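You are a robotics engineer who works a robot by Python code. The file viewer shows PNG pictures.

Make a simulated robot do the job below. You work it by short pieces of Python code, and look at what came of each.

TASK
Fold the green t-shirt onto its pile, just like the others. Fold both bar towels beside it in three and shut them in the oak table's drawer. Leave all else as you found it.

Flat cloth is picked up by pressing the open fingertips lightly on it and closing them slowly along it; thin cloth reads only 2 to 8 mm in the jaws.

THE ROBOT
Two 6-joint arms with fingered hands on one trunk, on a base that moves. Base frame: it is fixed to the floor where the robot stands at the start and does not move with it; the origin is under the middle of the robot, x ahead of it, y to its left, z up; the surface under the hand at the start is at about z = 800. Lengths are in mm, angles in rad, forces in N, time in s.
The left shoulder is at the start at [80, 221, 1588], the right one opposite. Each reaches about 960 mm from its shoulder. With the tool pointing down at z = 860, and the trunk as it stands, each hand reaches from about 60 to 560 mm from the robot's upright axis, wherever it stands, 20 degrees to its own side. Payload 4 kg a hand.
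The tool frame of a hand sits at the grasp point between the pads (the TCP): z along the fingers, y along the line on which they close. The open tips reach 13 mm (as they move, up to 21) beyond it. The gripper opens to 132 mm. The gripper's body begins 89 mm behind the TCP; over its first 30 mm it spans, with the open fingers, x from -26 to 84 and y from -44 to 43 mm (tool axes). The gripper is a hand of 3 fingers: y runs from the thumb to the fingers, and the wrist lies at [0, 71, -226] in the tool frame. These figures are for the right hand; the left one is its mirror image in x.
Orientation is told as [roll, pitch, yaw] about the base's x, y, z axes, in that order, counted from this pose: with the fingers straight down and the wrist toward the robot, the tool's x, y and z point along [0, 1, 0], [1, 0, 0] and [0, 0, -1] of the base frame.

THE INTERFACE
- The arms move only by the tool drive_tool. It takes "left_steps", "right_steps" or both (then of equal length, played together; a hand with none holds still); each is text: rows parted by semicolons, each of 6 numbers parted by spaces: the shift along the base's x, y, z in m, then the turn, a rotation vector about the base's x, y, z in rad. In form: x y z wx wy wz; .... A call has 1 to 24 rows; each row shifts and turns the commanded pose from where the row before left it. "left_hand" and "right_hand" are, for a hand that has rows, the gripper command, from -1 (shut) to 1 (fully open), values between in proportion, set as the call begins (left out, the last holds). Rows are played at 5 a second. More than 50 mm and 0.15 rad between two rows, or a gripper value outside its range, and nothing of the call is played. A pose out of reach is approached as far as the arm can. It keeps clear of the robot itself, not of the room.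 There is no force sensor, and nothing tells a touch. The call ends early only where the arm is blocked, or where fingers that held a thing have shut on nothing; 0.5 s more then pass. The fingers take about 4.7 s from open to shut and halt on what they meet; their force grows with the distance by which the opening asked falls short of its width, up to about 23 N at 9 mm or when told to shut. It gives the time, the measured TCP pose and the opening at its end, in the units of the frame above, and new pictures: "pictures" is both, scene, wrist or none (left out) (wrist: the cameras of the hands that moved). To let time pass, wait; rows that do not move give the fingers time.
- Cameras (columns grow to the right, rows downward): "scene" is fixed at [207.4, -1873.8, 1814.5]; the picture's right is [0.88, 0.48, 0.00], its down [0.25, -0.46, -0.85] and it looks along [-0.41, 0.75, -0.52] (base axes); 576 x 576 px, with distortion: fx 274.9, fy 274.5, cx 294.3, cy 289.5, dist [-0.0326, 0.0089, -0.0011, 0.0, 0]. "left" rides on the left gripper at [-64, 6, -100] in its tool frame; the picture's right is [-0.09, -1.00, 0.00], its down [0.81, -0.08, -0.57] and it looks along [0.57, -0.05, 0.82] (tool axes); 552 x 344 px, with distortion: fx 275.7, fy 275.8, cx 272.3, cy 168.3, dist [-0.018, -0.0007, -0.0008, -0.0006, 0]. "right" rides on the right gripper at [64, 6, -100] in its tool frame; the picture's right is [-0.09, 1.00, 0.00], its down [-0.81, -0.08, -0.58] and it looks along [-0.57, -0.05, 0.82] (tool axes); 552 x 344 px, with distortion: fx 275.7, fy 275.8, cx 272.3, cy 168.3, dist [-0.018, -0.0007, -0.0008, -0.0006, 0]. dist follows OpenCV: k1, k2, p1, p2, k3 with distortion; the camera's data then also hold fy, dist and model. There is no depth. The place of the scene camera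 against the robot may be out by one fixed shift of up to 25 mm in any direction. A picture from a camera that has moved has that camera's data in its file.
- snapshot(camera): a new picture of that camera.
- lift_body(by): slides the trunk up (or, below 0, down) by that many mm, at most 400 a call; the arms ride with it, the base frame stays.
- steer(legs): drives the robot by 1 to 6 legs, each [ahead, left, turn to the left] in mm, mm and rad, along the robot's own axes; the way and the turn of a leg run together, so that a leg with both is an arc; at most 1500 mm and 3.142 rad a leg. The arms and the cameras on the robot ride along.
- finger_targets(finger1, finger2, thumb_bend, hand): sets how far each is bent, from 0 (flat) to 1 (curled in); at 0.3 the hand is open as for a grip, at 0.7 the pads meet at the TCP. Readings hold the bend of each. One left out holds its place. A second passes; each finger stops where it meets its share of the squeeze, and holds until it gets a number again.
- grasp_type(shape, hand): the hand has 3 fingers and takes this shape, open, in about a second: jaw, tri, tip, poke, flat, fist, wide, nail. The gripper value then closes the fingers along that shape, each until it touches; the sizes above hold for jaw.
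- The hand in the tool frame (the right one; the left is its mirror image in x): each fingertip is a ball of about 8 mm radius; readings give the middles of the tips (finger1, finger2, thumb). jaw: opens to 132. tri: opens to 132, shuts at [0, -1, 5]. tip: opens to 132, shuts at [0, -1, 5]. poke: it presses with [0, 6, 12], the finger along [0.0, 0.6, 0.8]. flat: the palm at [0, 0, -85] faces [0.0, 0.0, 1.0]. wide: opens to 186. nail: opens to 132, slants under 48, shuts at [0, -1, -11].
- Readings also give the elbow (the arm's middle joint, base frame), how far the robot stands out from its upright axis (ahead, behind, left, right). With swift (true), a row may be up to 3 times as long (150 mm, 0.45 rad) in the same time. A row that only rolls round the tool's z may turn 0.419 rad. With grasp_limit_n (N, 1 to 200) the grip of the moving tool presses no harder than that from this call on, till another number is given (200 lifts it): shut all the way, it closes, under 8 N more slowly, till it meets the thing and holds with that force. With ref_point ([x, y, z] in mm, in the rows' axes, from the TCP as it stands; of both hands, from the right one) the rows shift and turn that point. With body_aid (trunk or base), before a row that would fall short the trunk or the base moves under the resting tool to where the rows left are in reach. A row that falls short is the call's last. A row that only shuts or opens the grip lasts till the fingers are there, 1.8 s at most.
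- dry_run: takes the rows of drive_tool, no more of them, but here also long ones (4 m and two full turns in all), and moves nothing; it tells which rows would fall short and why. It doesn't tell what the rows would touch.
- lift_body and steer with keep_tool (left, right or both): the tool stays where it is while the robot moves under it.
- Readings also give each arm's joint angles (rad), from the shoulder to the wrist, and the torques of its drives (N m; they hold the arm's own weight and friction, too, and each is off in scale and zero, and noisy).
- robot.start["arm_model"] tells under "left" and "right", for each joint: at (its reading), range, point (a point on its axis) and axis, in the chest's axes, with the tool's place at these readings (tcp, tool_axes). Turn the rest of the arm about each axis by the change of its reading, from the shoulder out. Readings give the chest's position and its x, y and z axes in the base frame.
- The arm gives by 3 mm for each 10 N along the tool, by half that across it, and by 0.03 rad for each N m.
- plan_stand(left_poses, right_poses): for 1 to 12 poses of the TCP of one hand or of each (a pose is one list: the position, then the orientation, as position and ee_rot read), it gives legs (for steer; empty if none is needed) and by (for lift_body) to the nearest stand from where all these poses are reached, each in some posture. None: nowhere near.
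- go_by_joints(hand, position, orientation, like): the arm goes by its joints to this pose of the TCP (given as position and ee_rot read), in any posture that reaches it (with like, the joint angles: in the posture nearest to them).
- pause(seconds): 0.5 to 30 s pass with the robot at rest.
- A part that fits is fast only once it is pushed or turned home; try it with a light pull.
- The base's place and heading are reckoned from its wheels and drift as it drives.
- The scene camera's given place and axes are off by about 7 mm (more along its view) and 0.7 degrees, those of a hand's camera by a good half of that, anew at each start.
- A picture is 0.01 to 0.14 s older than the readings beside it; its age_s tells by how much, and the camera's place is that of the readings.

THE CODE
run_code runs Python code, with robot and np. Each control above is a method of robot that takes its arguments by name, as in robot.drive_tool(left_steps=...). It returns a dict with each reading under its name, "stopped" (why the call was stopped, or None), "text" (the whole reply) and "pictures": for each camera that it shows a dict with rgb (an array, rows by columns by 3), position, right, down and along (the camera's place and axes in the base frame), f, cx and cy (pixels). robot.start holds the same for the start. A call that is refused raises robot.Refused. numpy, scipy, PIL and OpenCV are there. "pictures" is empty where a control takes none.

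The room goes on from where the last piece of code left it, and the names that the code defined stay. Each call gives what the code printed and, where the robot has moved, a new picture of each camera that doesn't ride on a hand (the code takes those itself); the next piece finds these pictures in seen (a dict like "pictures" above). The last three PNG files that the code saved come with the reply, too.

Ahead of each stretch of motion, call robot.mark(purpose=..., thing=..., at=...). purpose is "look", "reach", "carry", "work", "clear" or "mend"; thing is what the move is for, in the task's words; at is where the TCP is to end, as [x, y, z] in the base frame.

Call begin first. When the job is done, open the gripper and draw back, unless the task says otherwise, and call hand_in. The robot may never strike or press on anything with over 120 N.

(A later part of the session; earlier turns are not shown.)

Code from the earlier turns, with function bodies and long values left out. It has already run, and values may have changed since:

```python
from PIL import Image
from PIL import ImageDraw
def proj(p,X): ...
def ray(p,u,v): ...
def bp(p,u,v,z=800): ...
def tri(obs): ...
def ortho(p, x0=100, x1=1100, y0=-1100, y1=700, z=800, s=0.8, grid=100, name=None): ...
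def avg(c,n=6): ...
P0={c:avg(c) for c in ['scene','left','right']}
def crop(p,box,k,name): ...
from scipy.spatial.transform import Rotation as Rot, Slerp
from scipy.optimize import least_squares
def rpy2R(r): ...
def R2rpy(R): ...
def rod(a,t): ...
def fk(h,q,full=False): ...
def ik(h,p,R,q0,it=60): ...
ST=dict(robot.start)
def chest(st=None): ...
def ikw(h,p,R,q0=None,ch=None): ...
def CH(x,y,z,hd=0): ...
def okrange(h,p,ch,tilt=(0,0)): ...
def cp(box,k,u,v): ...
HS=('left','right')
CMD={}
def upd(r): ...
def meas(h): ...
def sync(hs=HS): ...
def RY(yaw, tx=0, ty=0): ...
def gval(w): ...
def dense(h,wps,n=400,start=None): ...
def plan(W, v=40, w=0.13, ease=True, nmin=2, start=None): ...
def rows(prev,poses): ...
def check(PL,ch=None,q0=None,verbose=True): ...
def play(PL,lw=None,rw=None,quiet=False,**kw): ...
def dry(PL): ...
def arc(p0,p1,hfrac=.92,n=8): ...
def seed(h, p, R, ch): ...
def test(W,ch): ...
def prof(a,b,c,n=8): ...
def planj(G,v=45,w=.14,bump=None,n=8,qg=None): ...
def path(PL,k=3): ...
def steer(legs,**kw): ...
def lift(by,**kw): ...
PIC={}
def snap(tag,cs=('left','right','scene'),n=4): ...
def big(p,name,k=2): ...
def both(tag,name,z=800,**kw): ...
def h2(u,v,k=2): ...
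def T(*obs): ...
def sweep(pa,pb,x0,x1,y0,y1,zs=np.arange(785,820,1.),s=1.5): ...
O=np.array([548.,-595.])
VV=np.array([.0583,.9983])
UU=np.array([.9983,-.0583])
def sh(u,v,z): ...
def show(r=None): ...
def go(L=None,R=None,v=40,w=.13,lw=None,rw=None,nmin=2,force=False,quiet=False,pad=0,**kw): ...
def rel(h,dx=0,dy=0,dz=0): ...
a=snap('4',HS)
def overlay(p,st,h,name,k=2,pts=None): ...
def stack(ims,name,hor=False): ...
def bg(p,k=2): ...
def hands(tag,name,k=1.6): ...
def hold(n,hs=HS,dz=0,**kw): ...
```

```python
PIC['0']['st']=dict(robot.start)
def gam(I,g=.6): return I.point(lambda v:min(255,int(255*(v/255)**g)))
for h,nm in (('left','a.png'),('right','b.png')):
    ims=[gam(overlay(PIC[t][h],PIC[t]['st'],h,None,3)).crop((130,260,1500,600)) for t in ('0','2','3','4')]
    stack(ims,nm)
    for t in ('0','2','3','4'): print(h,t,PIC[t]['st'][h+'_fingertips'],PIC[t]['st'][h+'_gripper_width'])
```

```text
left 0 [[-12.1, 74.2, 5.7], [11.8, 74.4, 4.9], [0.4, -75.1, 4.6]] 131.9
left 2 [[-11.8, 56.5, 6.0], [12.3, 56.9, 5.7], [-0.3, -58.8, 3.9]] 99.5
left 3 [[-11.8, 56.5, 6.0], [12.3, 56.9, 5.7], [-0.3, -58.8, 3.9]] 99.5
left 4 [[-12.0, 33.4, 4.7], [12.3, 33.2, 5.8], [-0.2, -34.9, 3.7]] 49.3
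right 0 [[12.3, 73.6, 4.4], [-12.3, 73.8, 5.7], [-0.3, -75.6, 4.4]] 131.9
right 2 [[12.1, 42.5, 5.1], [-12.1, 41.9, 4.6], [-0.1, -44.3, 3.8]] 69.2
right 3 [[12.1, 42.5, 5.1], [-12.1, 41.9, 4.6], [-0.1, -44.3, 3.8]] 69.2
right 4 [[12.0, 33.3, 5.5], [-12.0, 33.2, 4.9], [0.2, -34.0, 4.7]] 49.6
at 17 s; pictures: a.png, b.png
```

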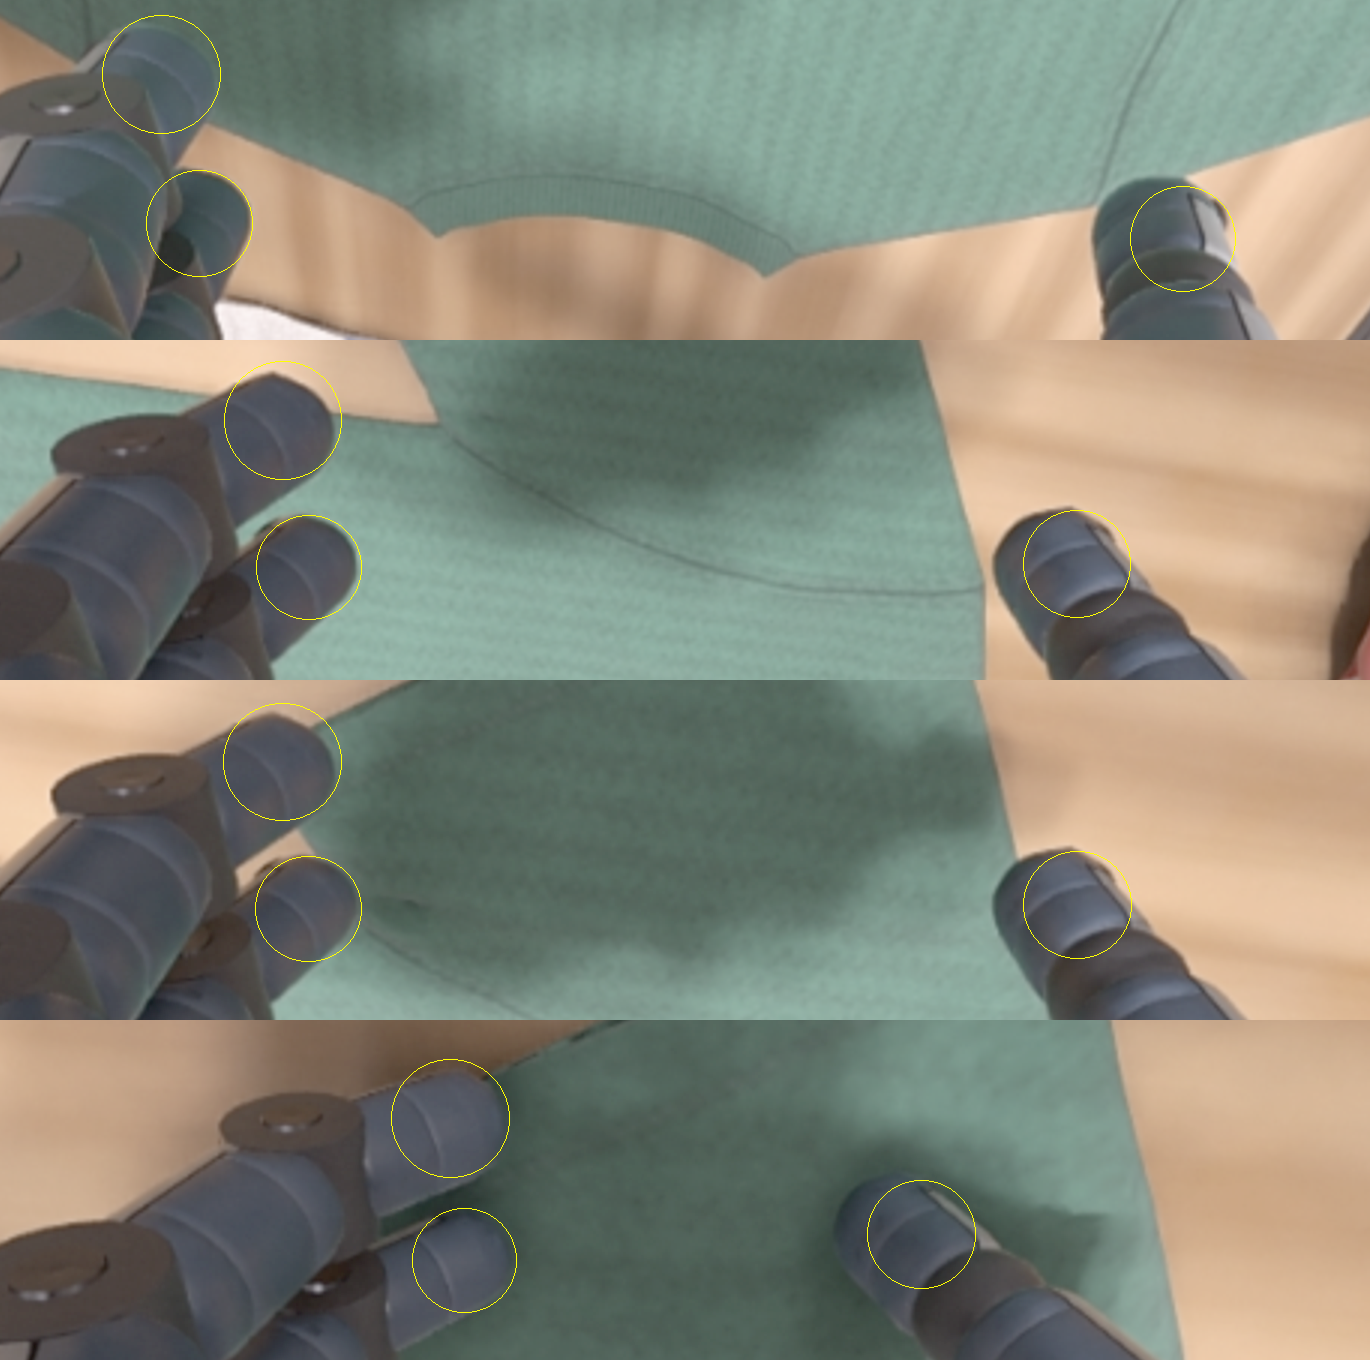

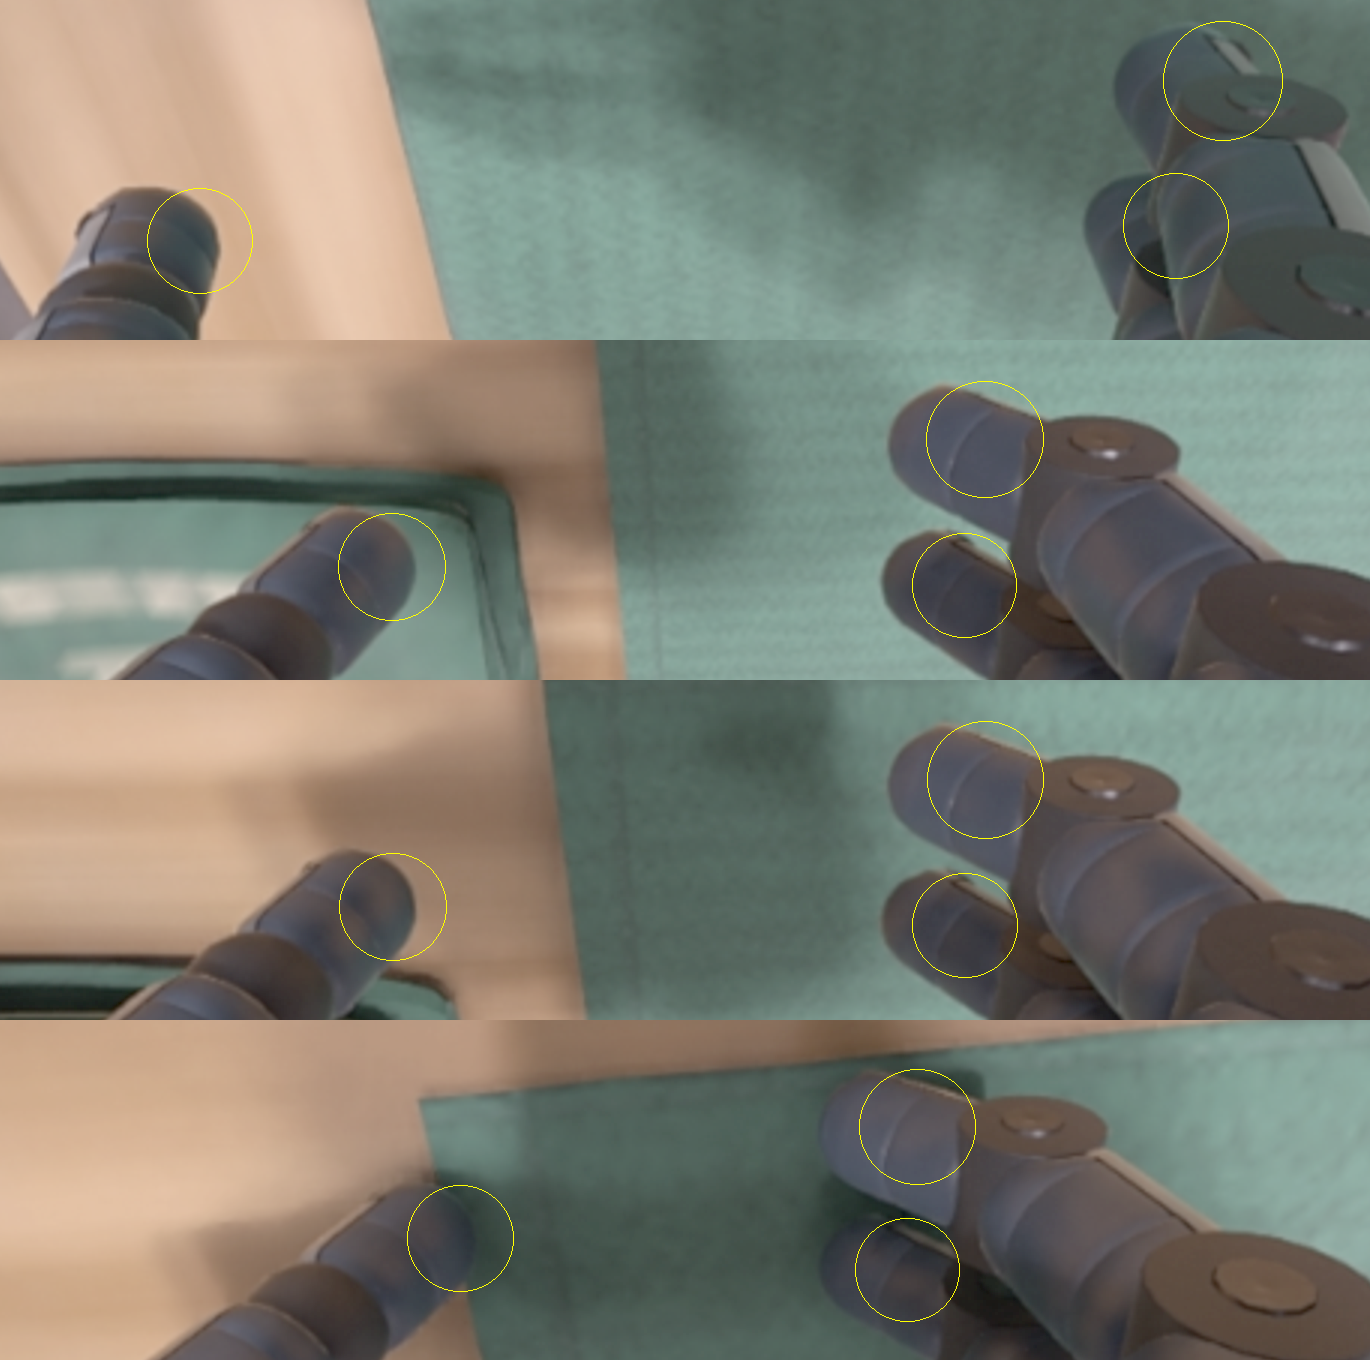

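```python
ZT=802.
CORR={'left':2.7,'right':5.2}
SC={k:np.array(P0['scene'][k]) for k in('position','right','down','along')}
pairs=[((296,-574),(288,-567)),((797,-605),(783,-592)),((813,-185),(804,-185)),((277,-173),(257,-172)),((199,-34),(186,-40)),((510,119),(492,106)),((661,111),(643,106)),((860,-203),(850,-203)),((321,-158),(305,-155))]
uvs=proj(P0['scene'],np.array([list(b)+[800] for a,b in pairs]));Xs=np.array([list(a)+[ZT] for a,b in pairs])
def mk(x):
    p=dict(P0['scene']);R=Rot.from_rotvec(x[3:]).as_matrix();p['position']=SC['position']+x[:3]
    for k in('right','down','along'):p[k]=R@SC[k]
    return p
s=least_squares(lambda x:np.r_[(proj(mk(x),Xs)-uvs).ravel()/.5,x[:3]/15,x[3:]/.01],np.zeros(6));print(s.x[:3],np.degrees(s.x[3:]))
SCF={k:mk(s.x)[k] for k in SC};print(np.array([bp(mk(s.x),*uv,ZT)-X for uv,X in zip(uvs,Xs)]))
def fix(p,c):
    if p.get('fixed'): return p
    p=dict(p);p['fixed']=1
    if c=='scene': p.update(SCF)
    else: p['position']=p['position']+CORR[c]*p['right']
    return p
for t in PIC:
    for c in ('left','right','scene'):
        if c in PIC[t]: PIC[t][c]=fix(PIC[t][c],c)
def snap(tag,cs=('left','right','scene'),n=3):
    PIC[tag]={c:fix(avg(c,n if c!='scene' else 3*n),c) for c in cs};PIC[tag]['st']=dict(ST);return PIC[tag]
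ortho(PIC['6']['scene'],x0=150,x1=1000,y0=-950,y1=200,z=ZT,s=1.2,grid=50,name='a.png')
stack([ortho(PIC['3']['scene'],x0=300,x1=750,y0=-950,y1=-550,s=1.6,z=855,grid=50),ortho(PIC['2']['right'],x0=300,x1=750,y0=-950,y1=-550,s=1.6,z=855,grid=50)],'b.png',True)
```

```text
[ 12.08 -13.64 -11.37] [ 0.54  0.1  -0.1 ]
[[ 4.53  1.15  0.  ]
 [-2.72  4.9   0.  ]
 [ 5.2  -2.64 -0.  ]
 [-6.57  1.2   0.  ]
 [ 0.45 -2.8  -0.  ]
 [-2.83 -8.08  0.  ]
 [-2.22 -0.88  0.  ]
 [ 4.07 -3.17  0.  ]
 [-2.4   3.29  0.  ]]
at 17 s; pictures: a.png, b.png
```

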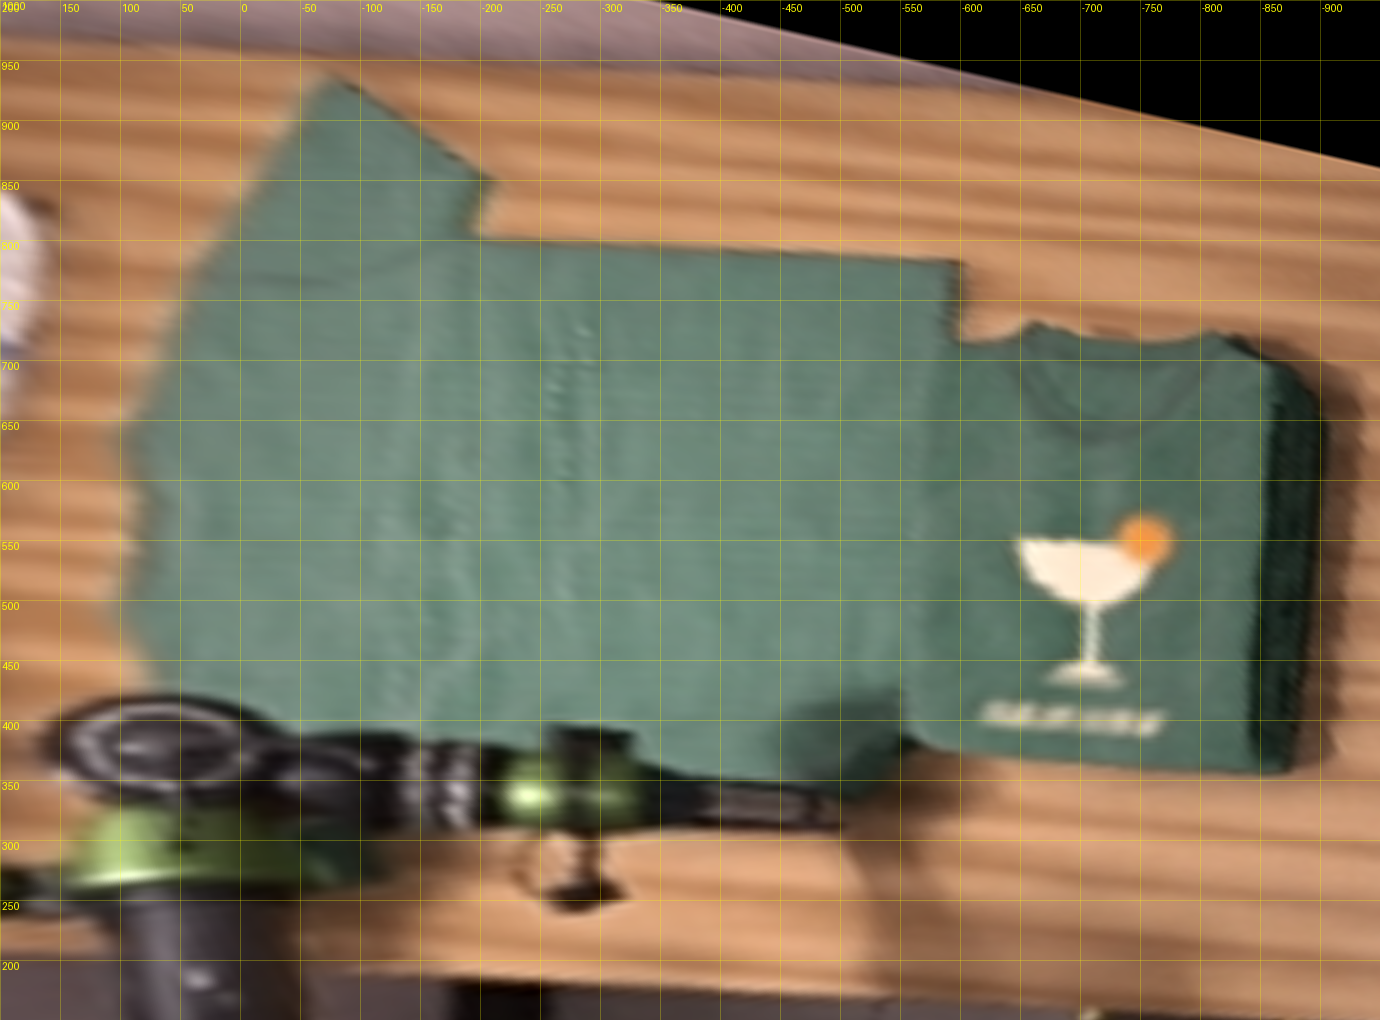

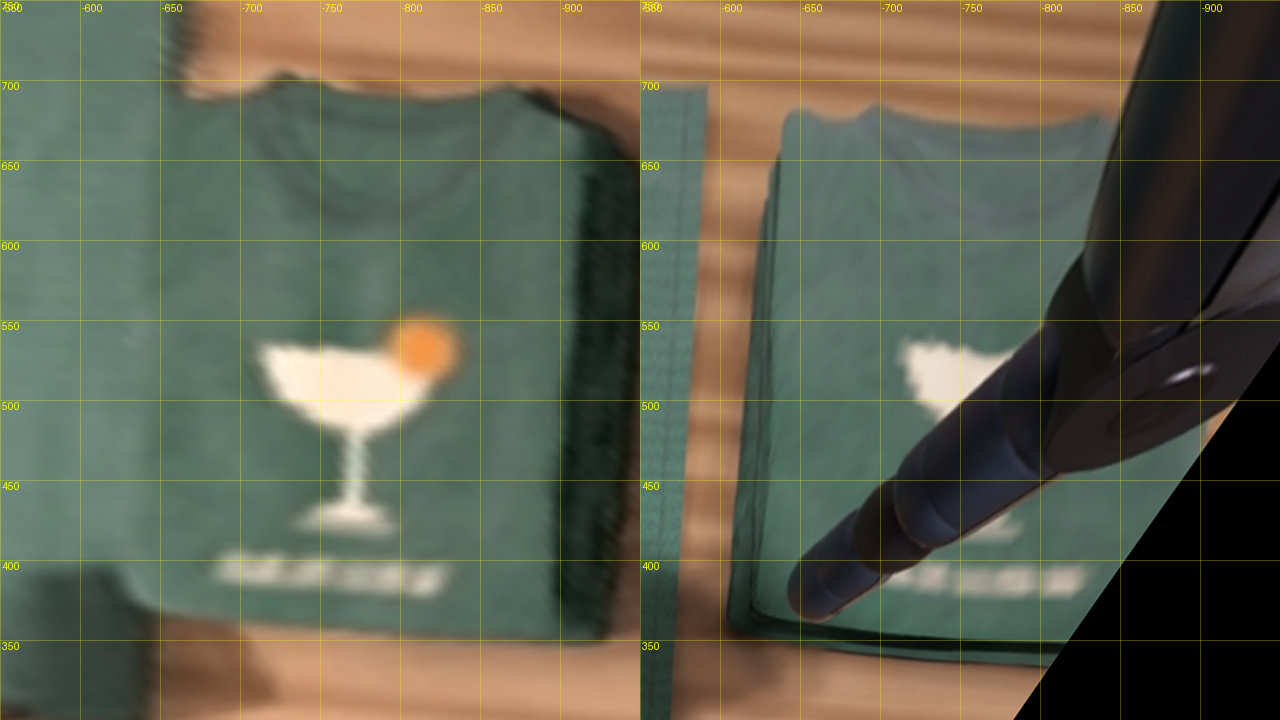

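```python
O=np.array([536.,-592.]);VV=np.array([.04,.9992]);UU=np.array([.9992,-.04])
L=[];R_=[]
for th in np.radians([32,50,70,90,110,130,150,168]):
    f=(np.degrees(th)-16)/152;g=min(1,f*4)
    L.append((sh(-135-174*np.cos(th)*(1+.05*f),505-25*g,808+155*np.sin(th)),RY(np.interp(f,[0,.5,1],[-93,-116,-108]))))
    R_.append((sh(-135-82*np.cos(th),42+18*g,815+70*np.sin(th)),RY(np.interp(f,[0,.5,1],[87,97,97]))))
go(L,R_,v=28)
a=snap('7');hands('7','a.png');crop(a['scene'],(400,260,576,400),7,'b.png');ortho(a['scene'],x0=150,x1=1000,y0=-950,y1=200,z=ZT,s=1.2,grid=50,name='c.png')
```

```text
left [ 599.4 -114.3  839.8] err [ 0.53 -0.17 -0.43] rot 0.006 w 0.0 tipz [825.7 826.6 829.3] tq [0.6, 11.14, -0.1, 8.98, -0.73, -0.2, 0.02]
  right [ 484.  -530.8  830.2] err [ 0.35 -0.94  0.65] rot 0.006 w 0.0 tipz [818.4 816.6 819.1] tq [1.06, 9.3, -0.06, 6.85, -0.51, -0.16, 0.09]
  t 21.8 stopped None base [0.6, -313.8, 0.003] chest [4.2, -309.3, 1487.8]
at 22 s; pictures: scene, a.png, b.png, c.png
```

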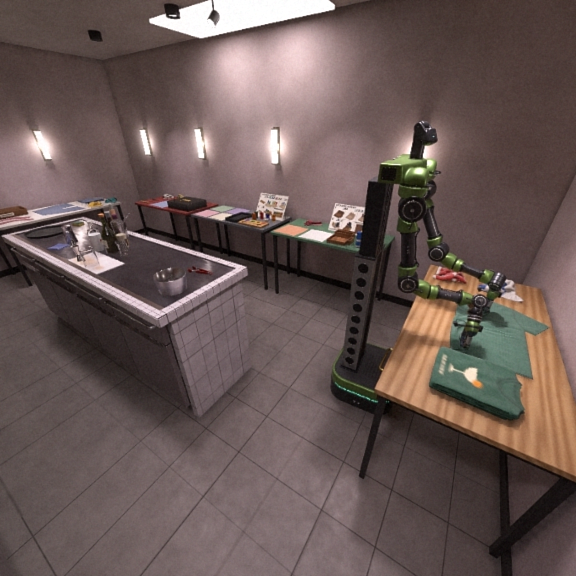

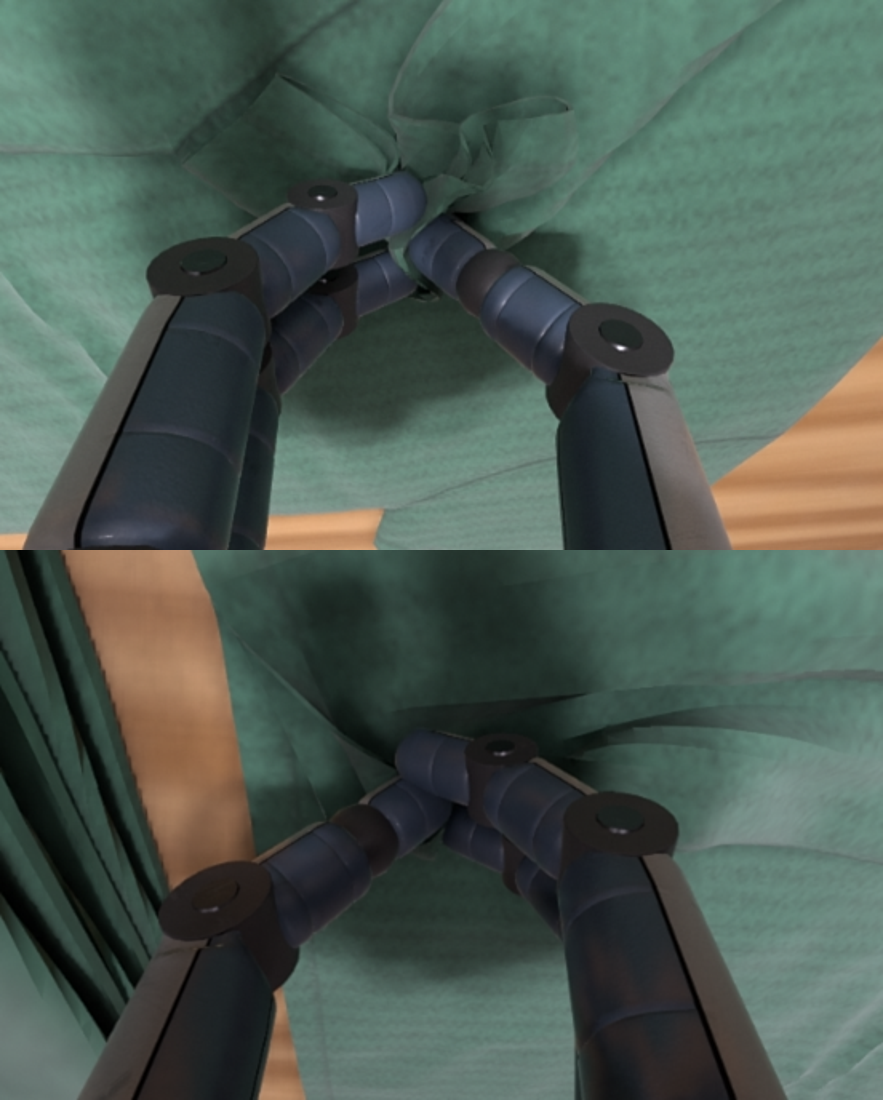

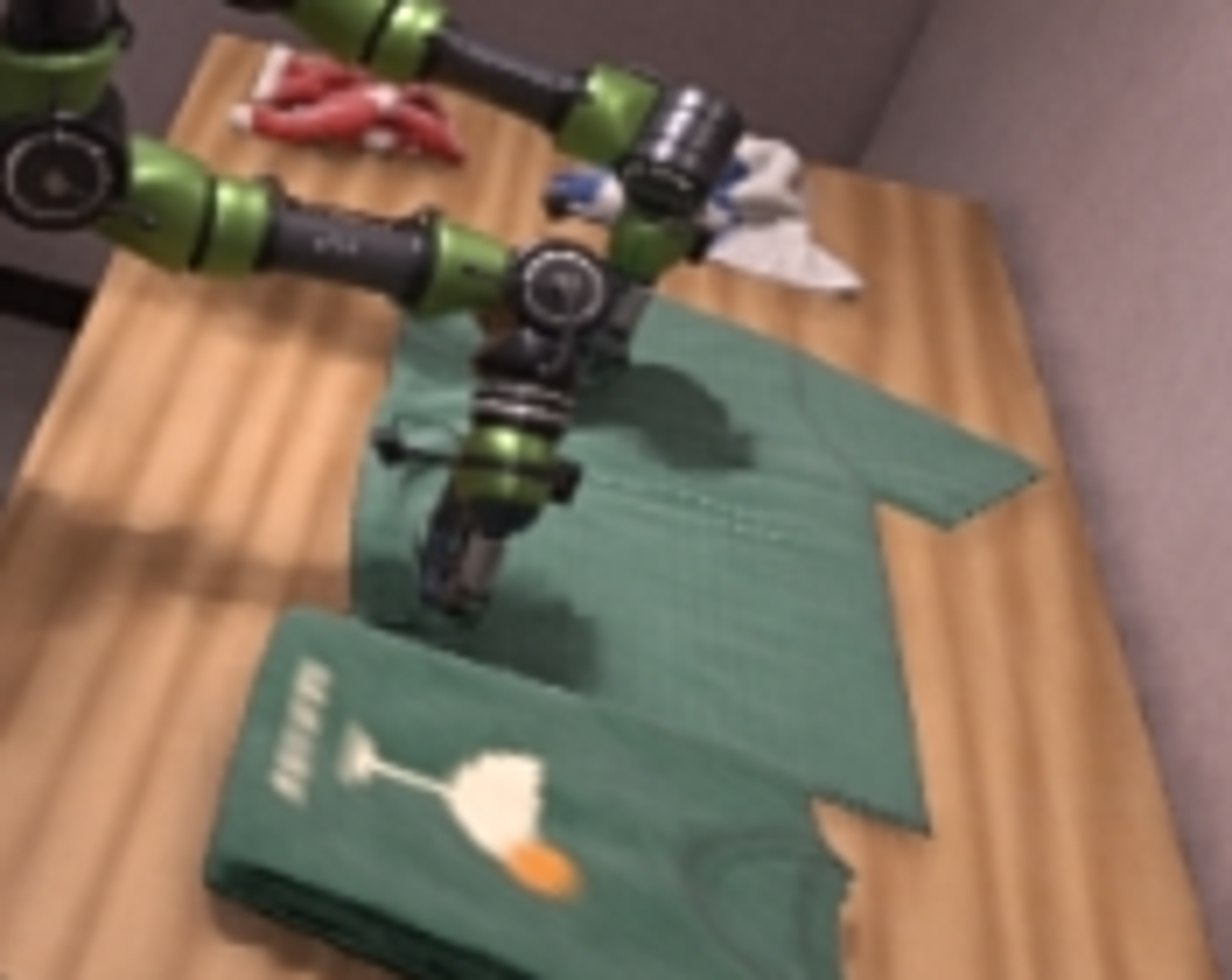

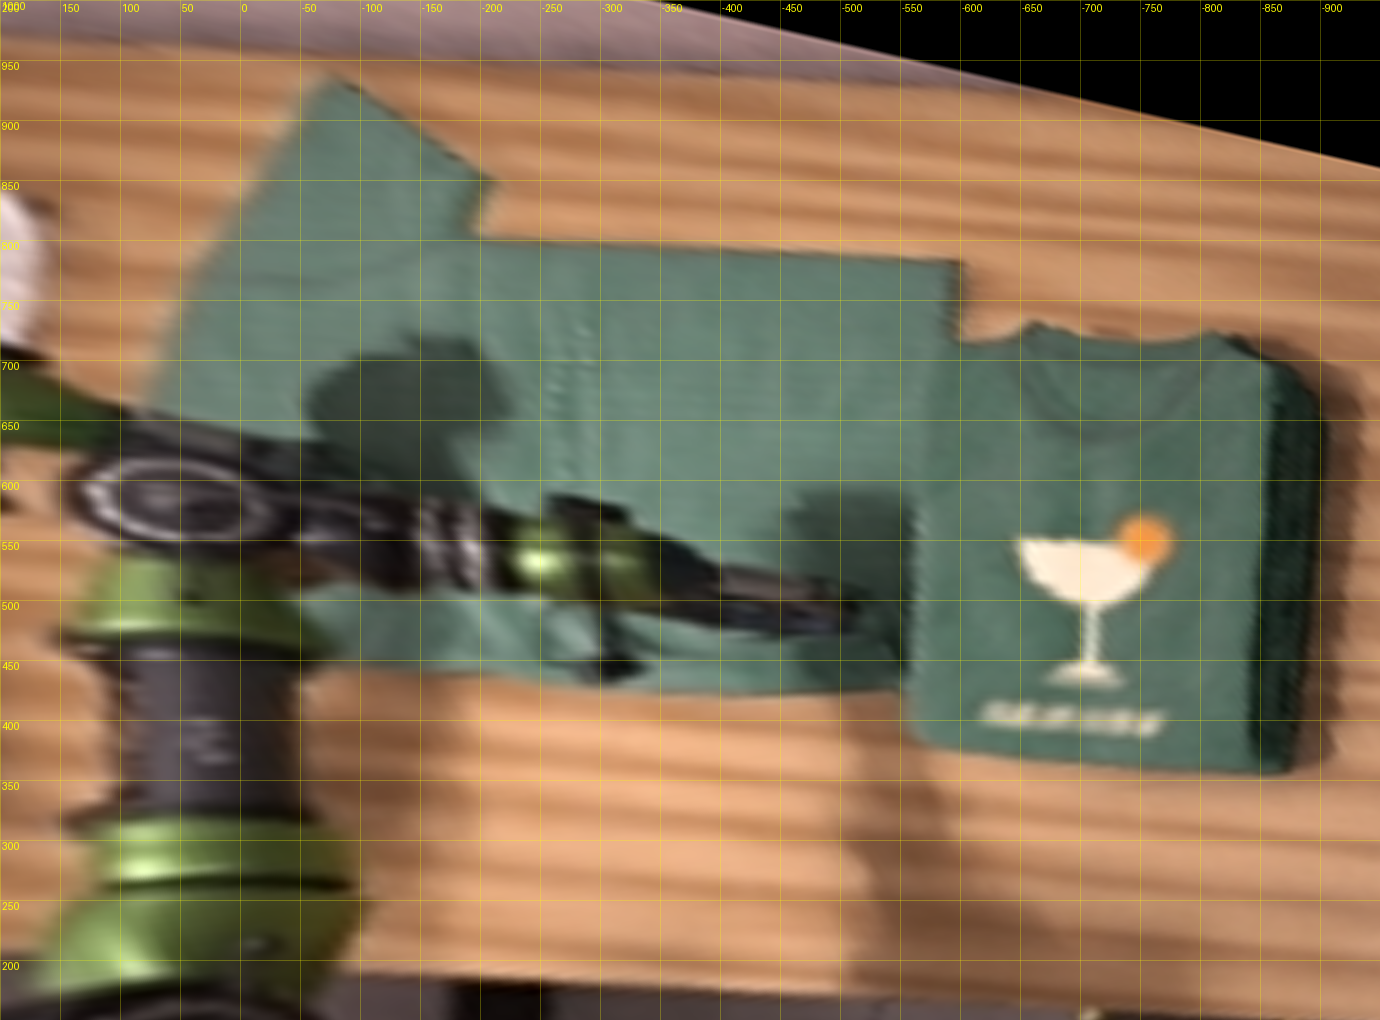

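```python
stack([ortho(PIC['7']['left'],x0=400,x1=850,y0=-400,y1=200,z=806,s=1.6,grid=50),ortho(PIC['7']['right'],x0=350,x1=750,y0=-750,y1=-150,z=806,s=1.6,grid=50)],'a.png')
s7=fix(avg('scene',24),'scene')
I=Image.fromarray(s7['rgb']).crop((435,275,505,355)).resize((1120,1280),Image.BICUBIC);D=ImageDraw.Draw(I)
for u,v in [(-135,0),(-135,200),(-135,400),(-135,550),(-135,685),(-75,700),(75,700)]:
    a,b=(proj(s7,sh(u,v,ZT))+.5-[435,275])*16;D.ellipse([a-4,b-4,a+4,b+4],fill=(255,255,0))
gam(I,.75).save('b.png')
```

```text
at 22 s; pictures: a.png, b.png
```

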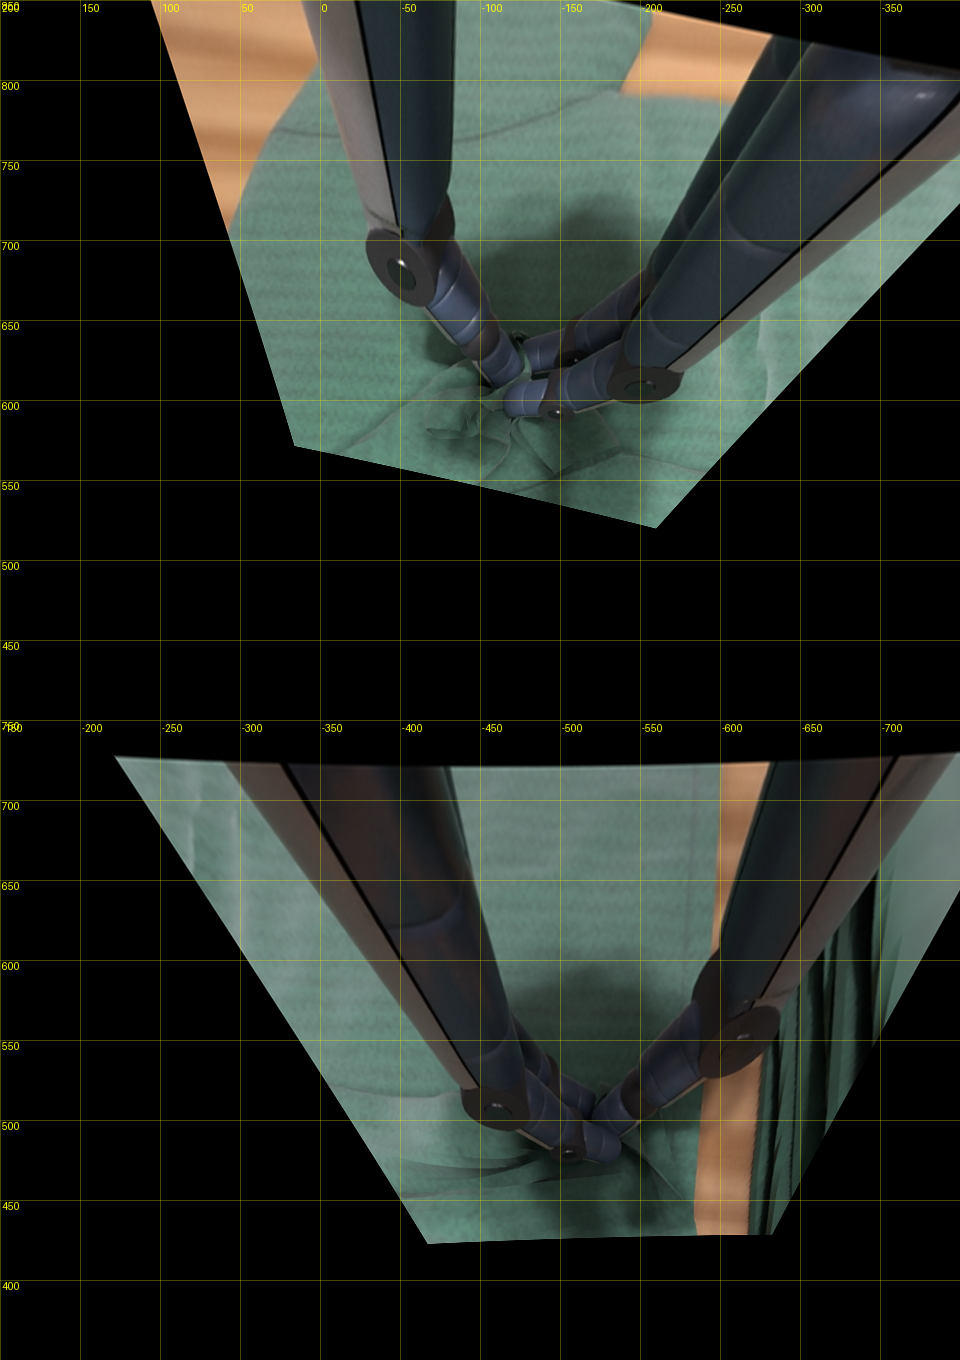

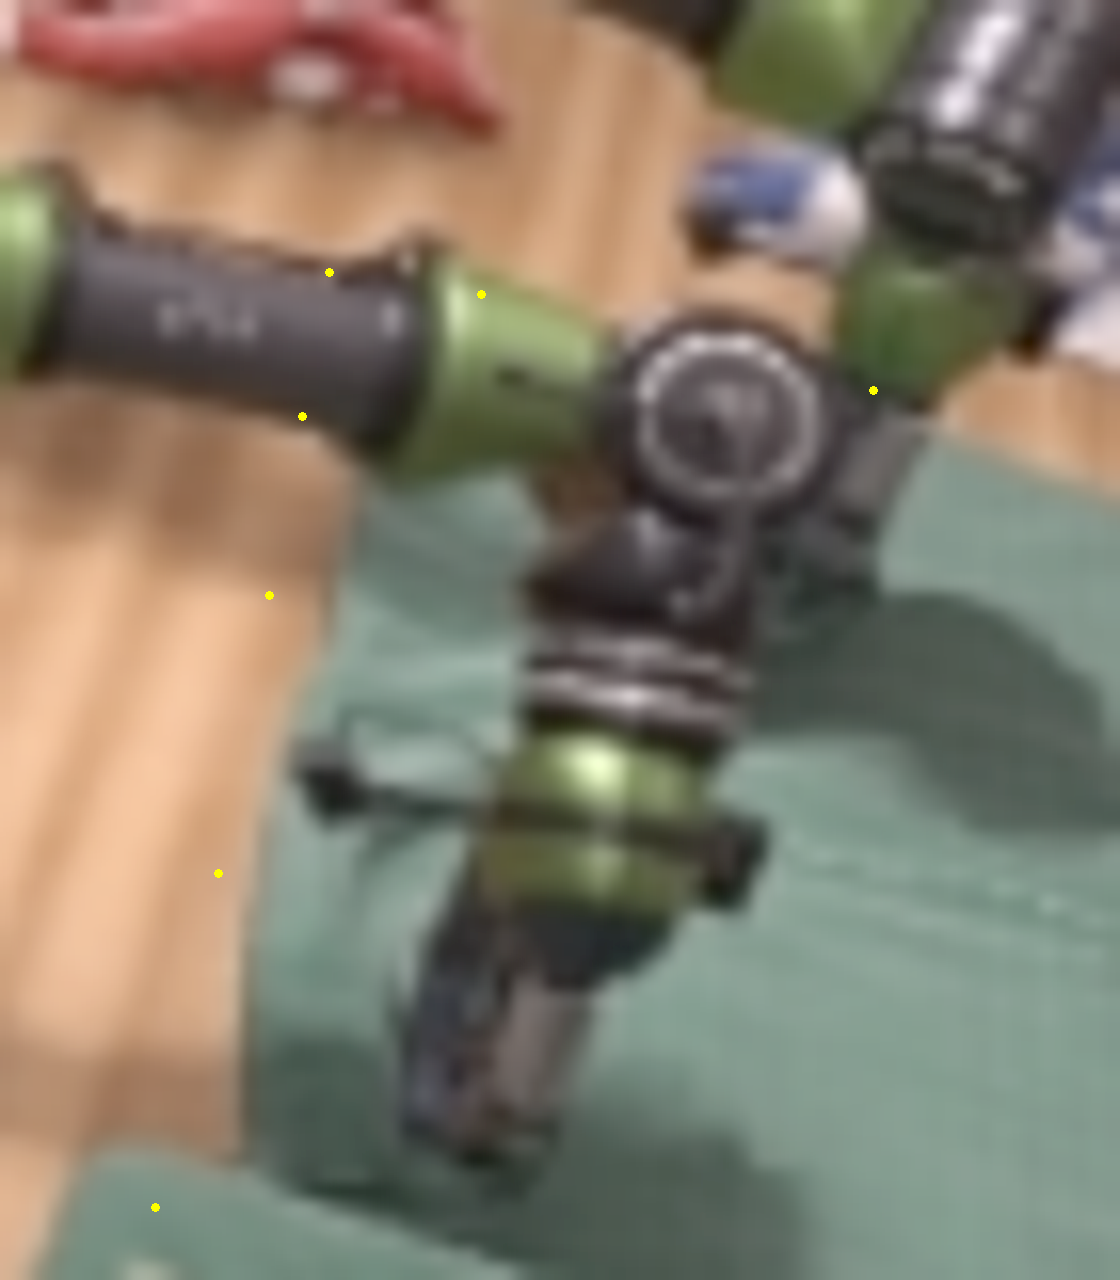

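```python
show()
robot.mark(purpose='mend',thing='green t-shirt',at=list(sh(6,492,826)))
L=[(sh(0,484,905),RY(-112)),(sh(-75,490,945),RY(-116)),(sh(-148,494,936),RY(-116)),(sh(-95,494,940),RY(-116)),(sh(-30,493,897),RY(-110)),(sh(4,492,832),RY(-100))]
R_=[(sh(-78,55,855),RY(97)),(sh(-110,50,865),RY(97)),(sh(-148,47,853),RY(95)),(sh(-122,47,857),RY(95)),(sh(-98,47,846),RY(93)),(sh(-86,47,827),RY(90))]
go(L,R_,v=30)
a=snap('8');hands('8','a.png');crop(a['scene'],(400,260,576,400),7,'b.png');ortho(a['scene'],x0=150,x1=1000,y0=-950,y1=200,z=ZT,s=1.2,grid=50,name='c.png')
```

```text
left [ 599.4 -114.3  839.8] err [ 0.53 -0.17 -0.43] rot 0.006 w 0.0 tipz [825.7 826.6 829.3] tq [0.6, 11.14, -0.1, 8.98, -0.73, -0.2, 0.02]
  right [ 484.  -530.8  830.2] err [ 0.35 -0.94  0.65] rot 0.006 w 0.0 tipz [818.4 816.6 819.1] tq [1.06, 9.3, -0.06, 6.85, -0.51, -0.16, 0.09]
  t 21.8 stopped None base [0.6, -313.8, 0.003] chest [4.2, -309.3, 1487.8]
  left [ 559.9 -100.2  831.9] err [ 0.22  0.35 -0.1 ] rot 0.003 w 0.0 tipz [817.7 818.7 821.4] tq [0.69, 9.9, 0.0, 8.83, -0.74, -0.2, -0.03]
  right [ 451.3 -542.5  828.1] err [-0.65 -0.9   1.1 ] rot 0.006 w 0.0 tipz [816.2 814.4 817. ] tq [0.77, 8.57, -0.1, 6.86, -0.47, -0.1, 0.14]
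  t 26.0 stopped None base [0.6, -313.8, 0.003] chest [3.7, -309.3, 1487.8]
at 26 s; pictures: scene, a.png, b.png, c.png
```

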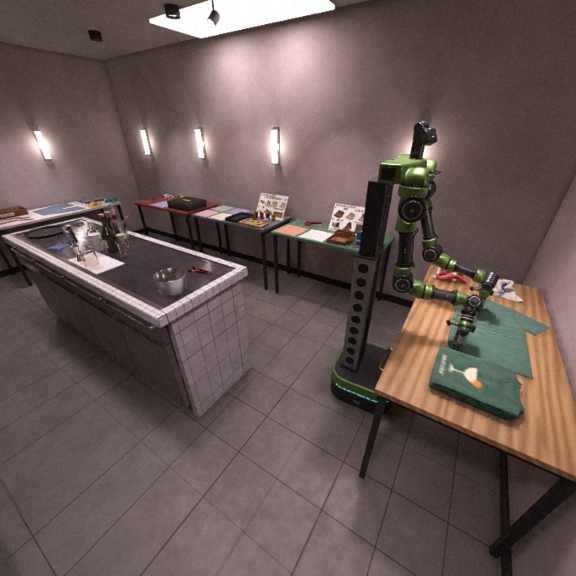

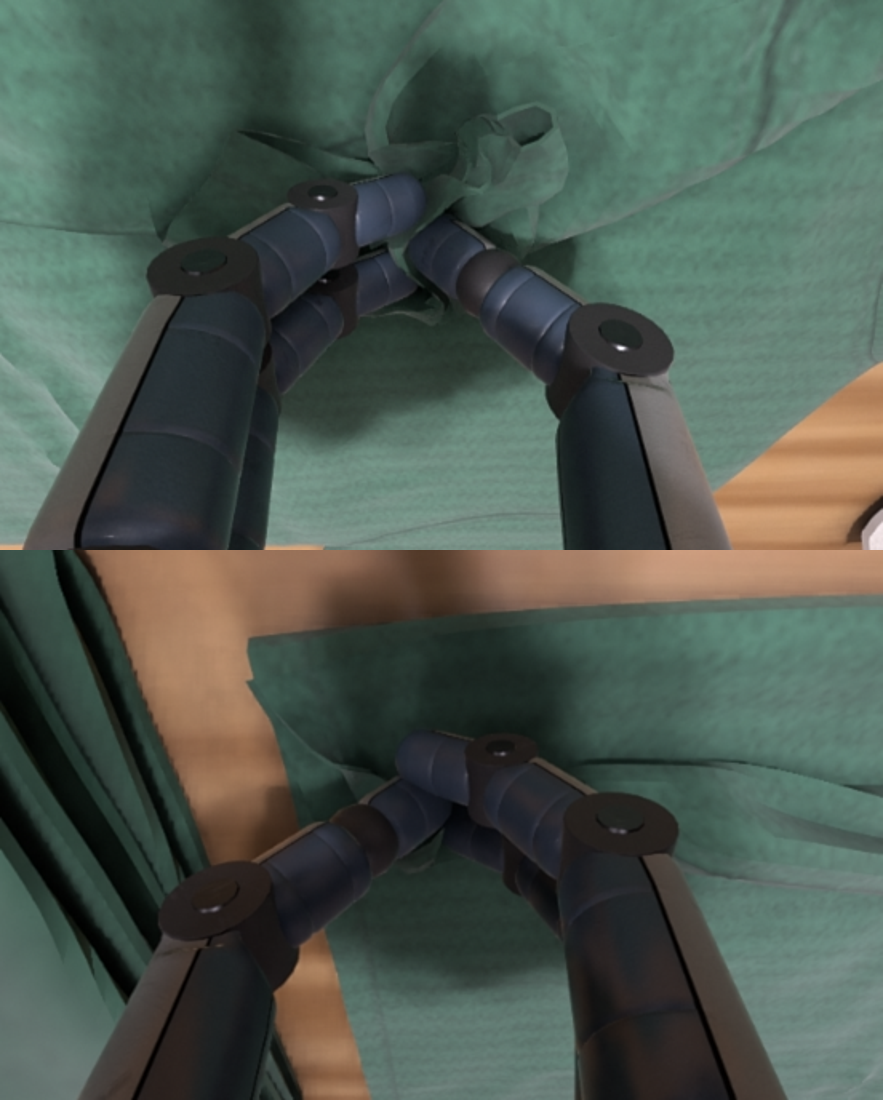

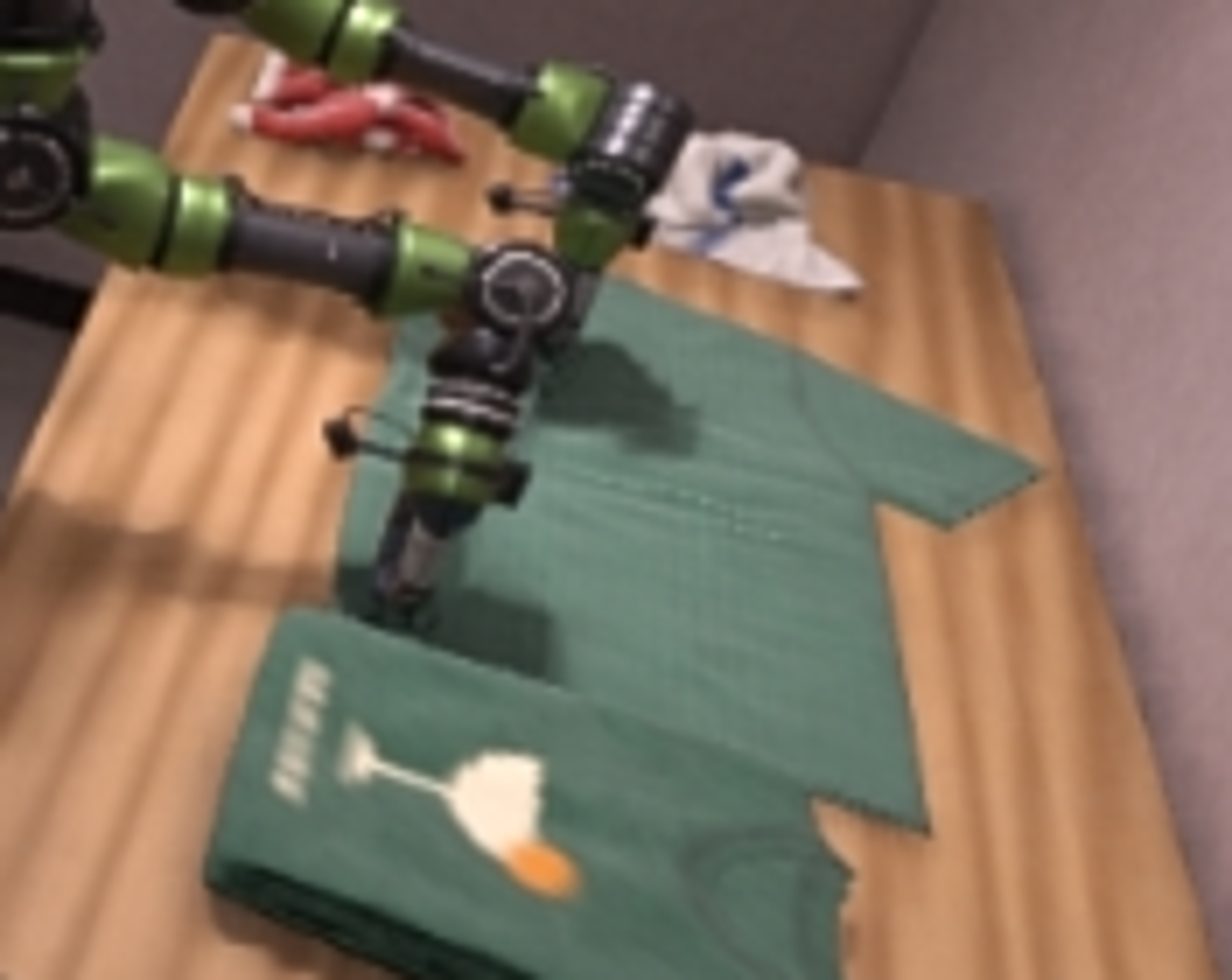

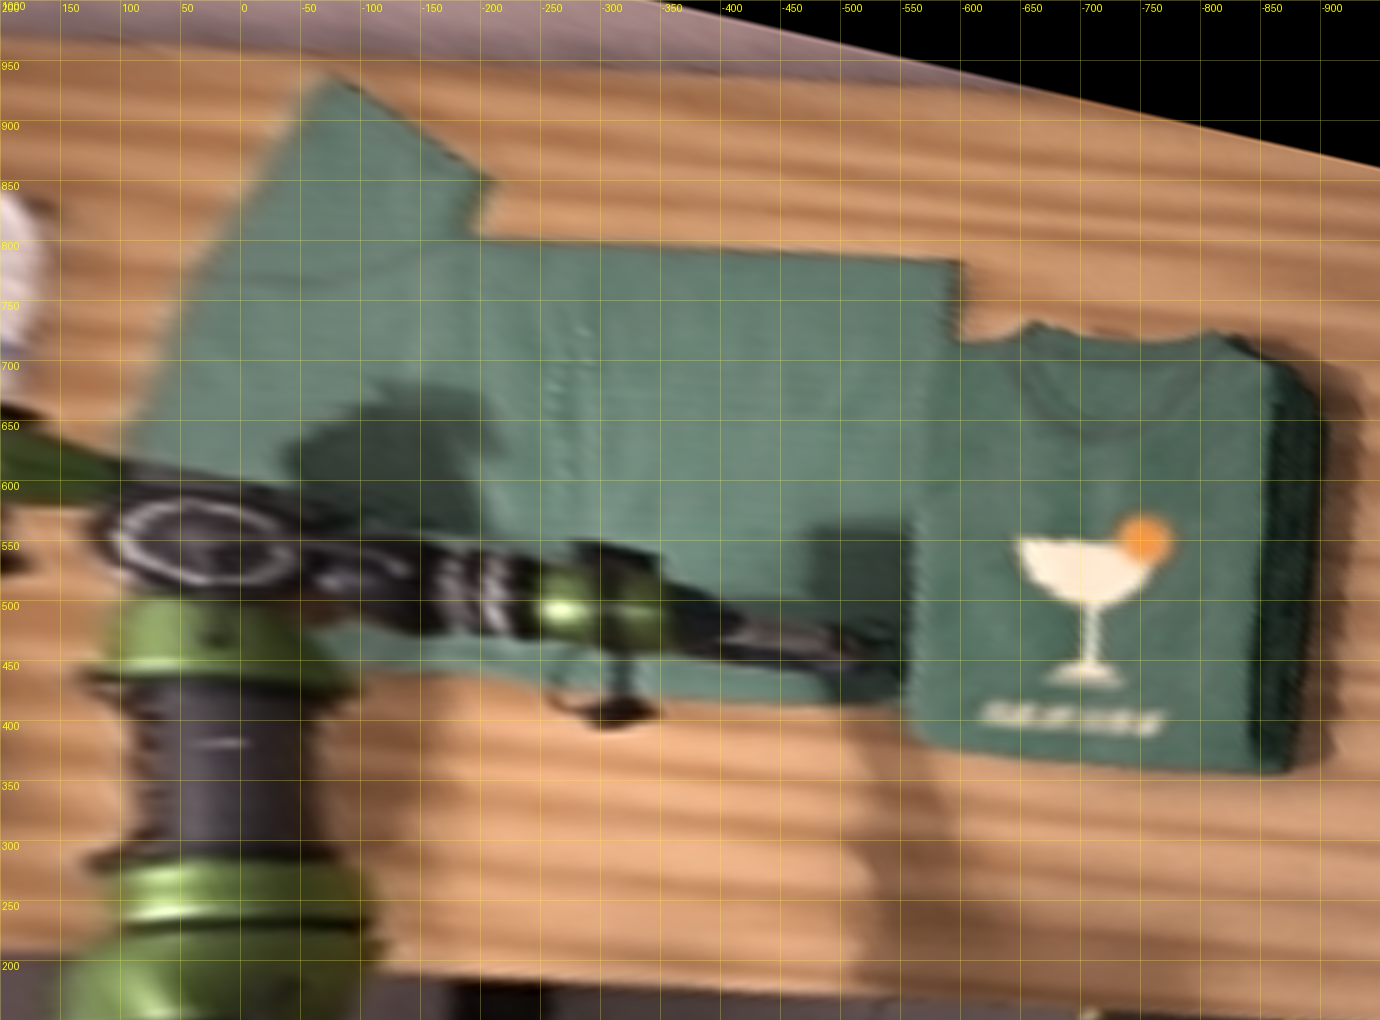

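```python
show()
robot.mark(purpose='mend',thing='green t-shirt',at=list(sh(-10,466,828)))
L=[(sh(-25,470,905),RY(-110)),(sh(-90,464,965),RY(-116)),(sh(-145,464,970),RY(-116)),(sh(-178,464,922),RY(-114))]
R_=[(sh(-92,55,845),RY(92)),(sh(-115,56,862),RY(95)),(sh(-145,56,860),RY(95)),(sh(-158,56,842),RY(95))]
go(L,R_,v=30)
a=snap('9');hands('9','a.png');crop(a['scene'],(400,260,576,400),7,'b.png');ortho(a['scene'],x0=150,x1=1000,y0=-950,y1=200,z=ZT,s=1.2,grid=50,name='c.png')
```

```text
left [ 559.9 -100.2  831.9] err [ 0.22  0.35 -0.1 ] rot 0.003 w 0.0 tipz [817.7 818.7 821.4] tq [0.69, 9.9, 0.0, 8.83, -0.74, -0.2, -0.03]
  right [ 451.3 -542.5  828.1] err [-0.65 -0.9   1.1 ] rot 0.006 w 0.0 tipz [816.2 814.4 817. ] tq [0.77, 8.57, -0.1, 6.86, -0.47, -0.1, 0.14]
  t 26.0 stopped None base [0.6, -313.8, 0.003] chest [3.7, -309.3, 1487.8]
  left [ 376.8 -121.4  921.8] err [ 0.1  -0.15 -0.2 ] rot 0.007 w 0.0 tipz [907.7 908.5 911.3] tq [0.68, 3.22, 0.11, 8.94, -0.7, -0.01, 0.03]
  right [ 379.7 -530.8  842.9] err [-0.67 -1.08  0.9 ] rot 0.004 w 0.0 tipz [831.  829.2 831.8] tq [0.86, 4.68, -0.34, 6.9, -0.48, -0.1, 0.09]
  t 29.0 stopped None base [0.6, -313.8, 0.003] chest [2.3, -309.2, 1487.8]
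at 29 s; pictures: scene, a.png, b.png, c.png
```

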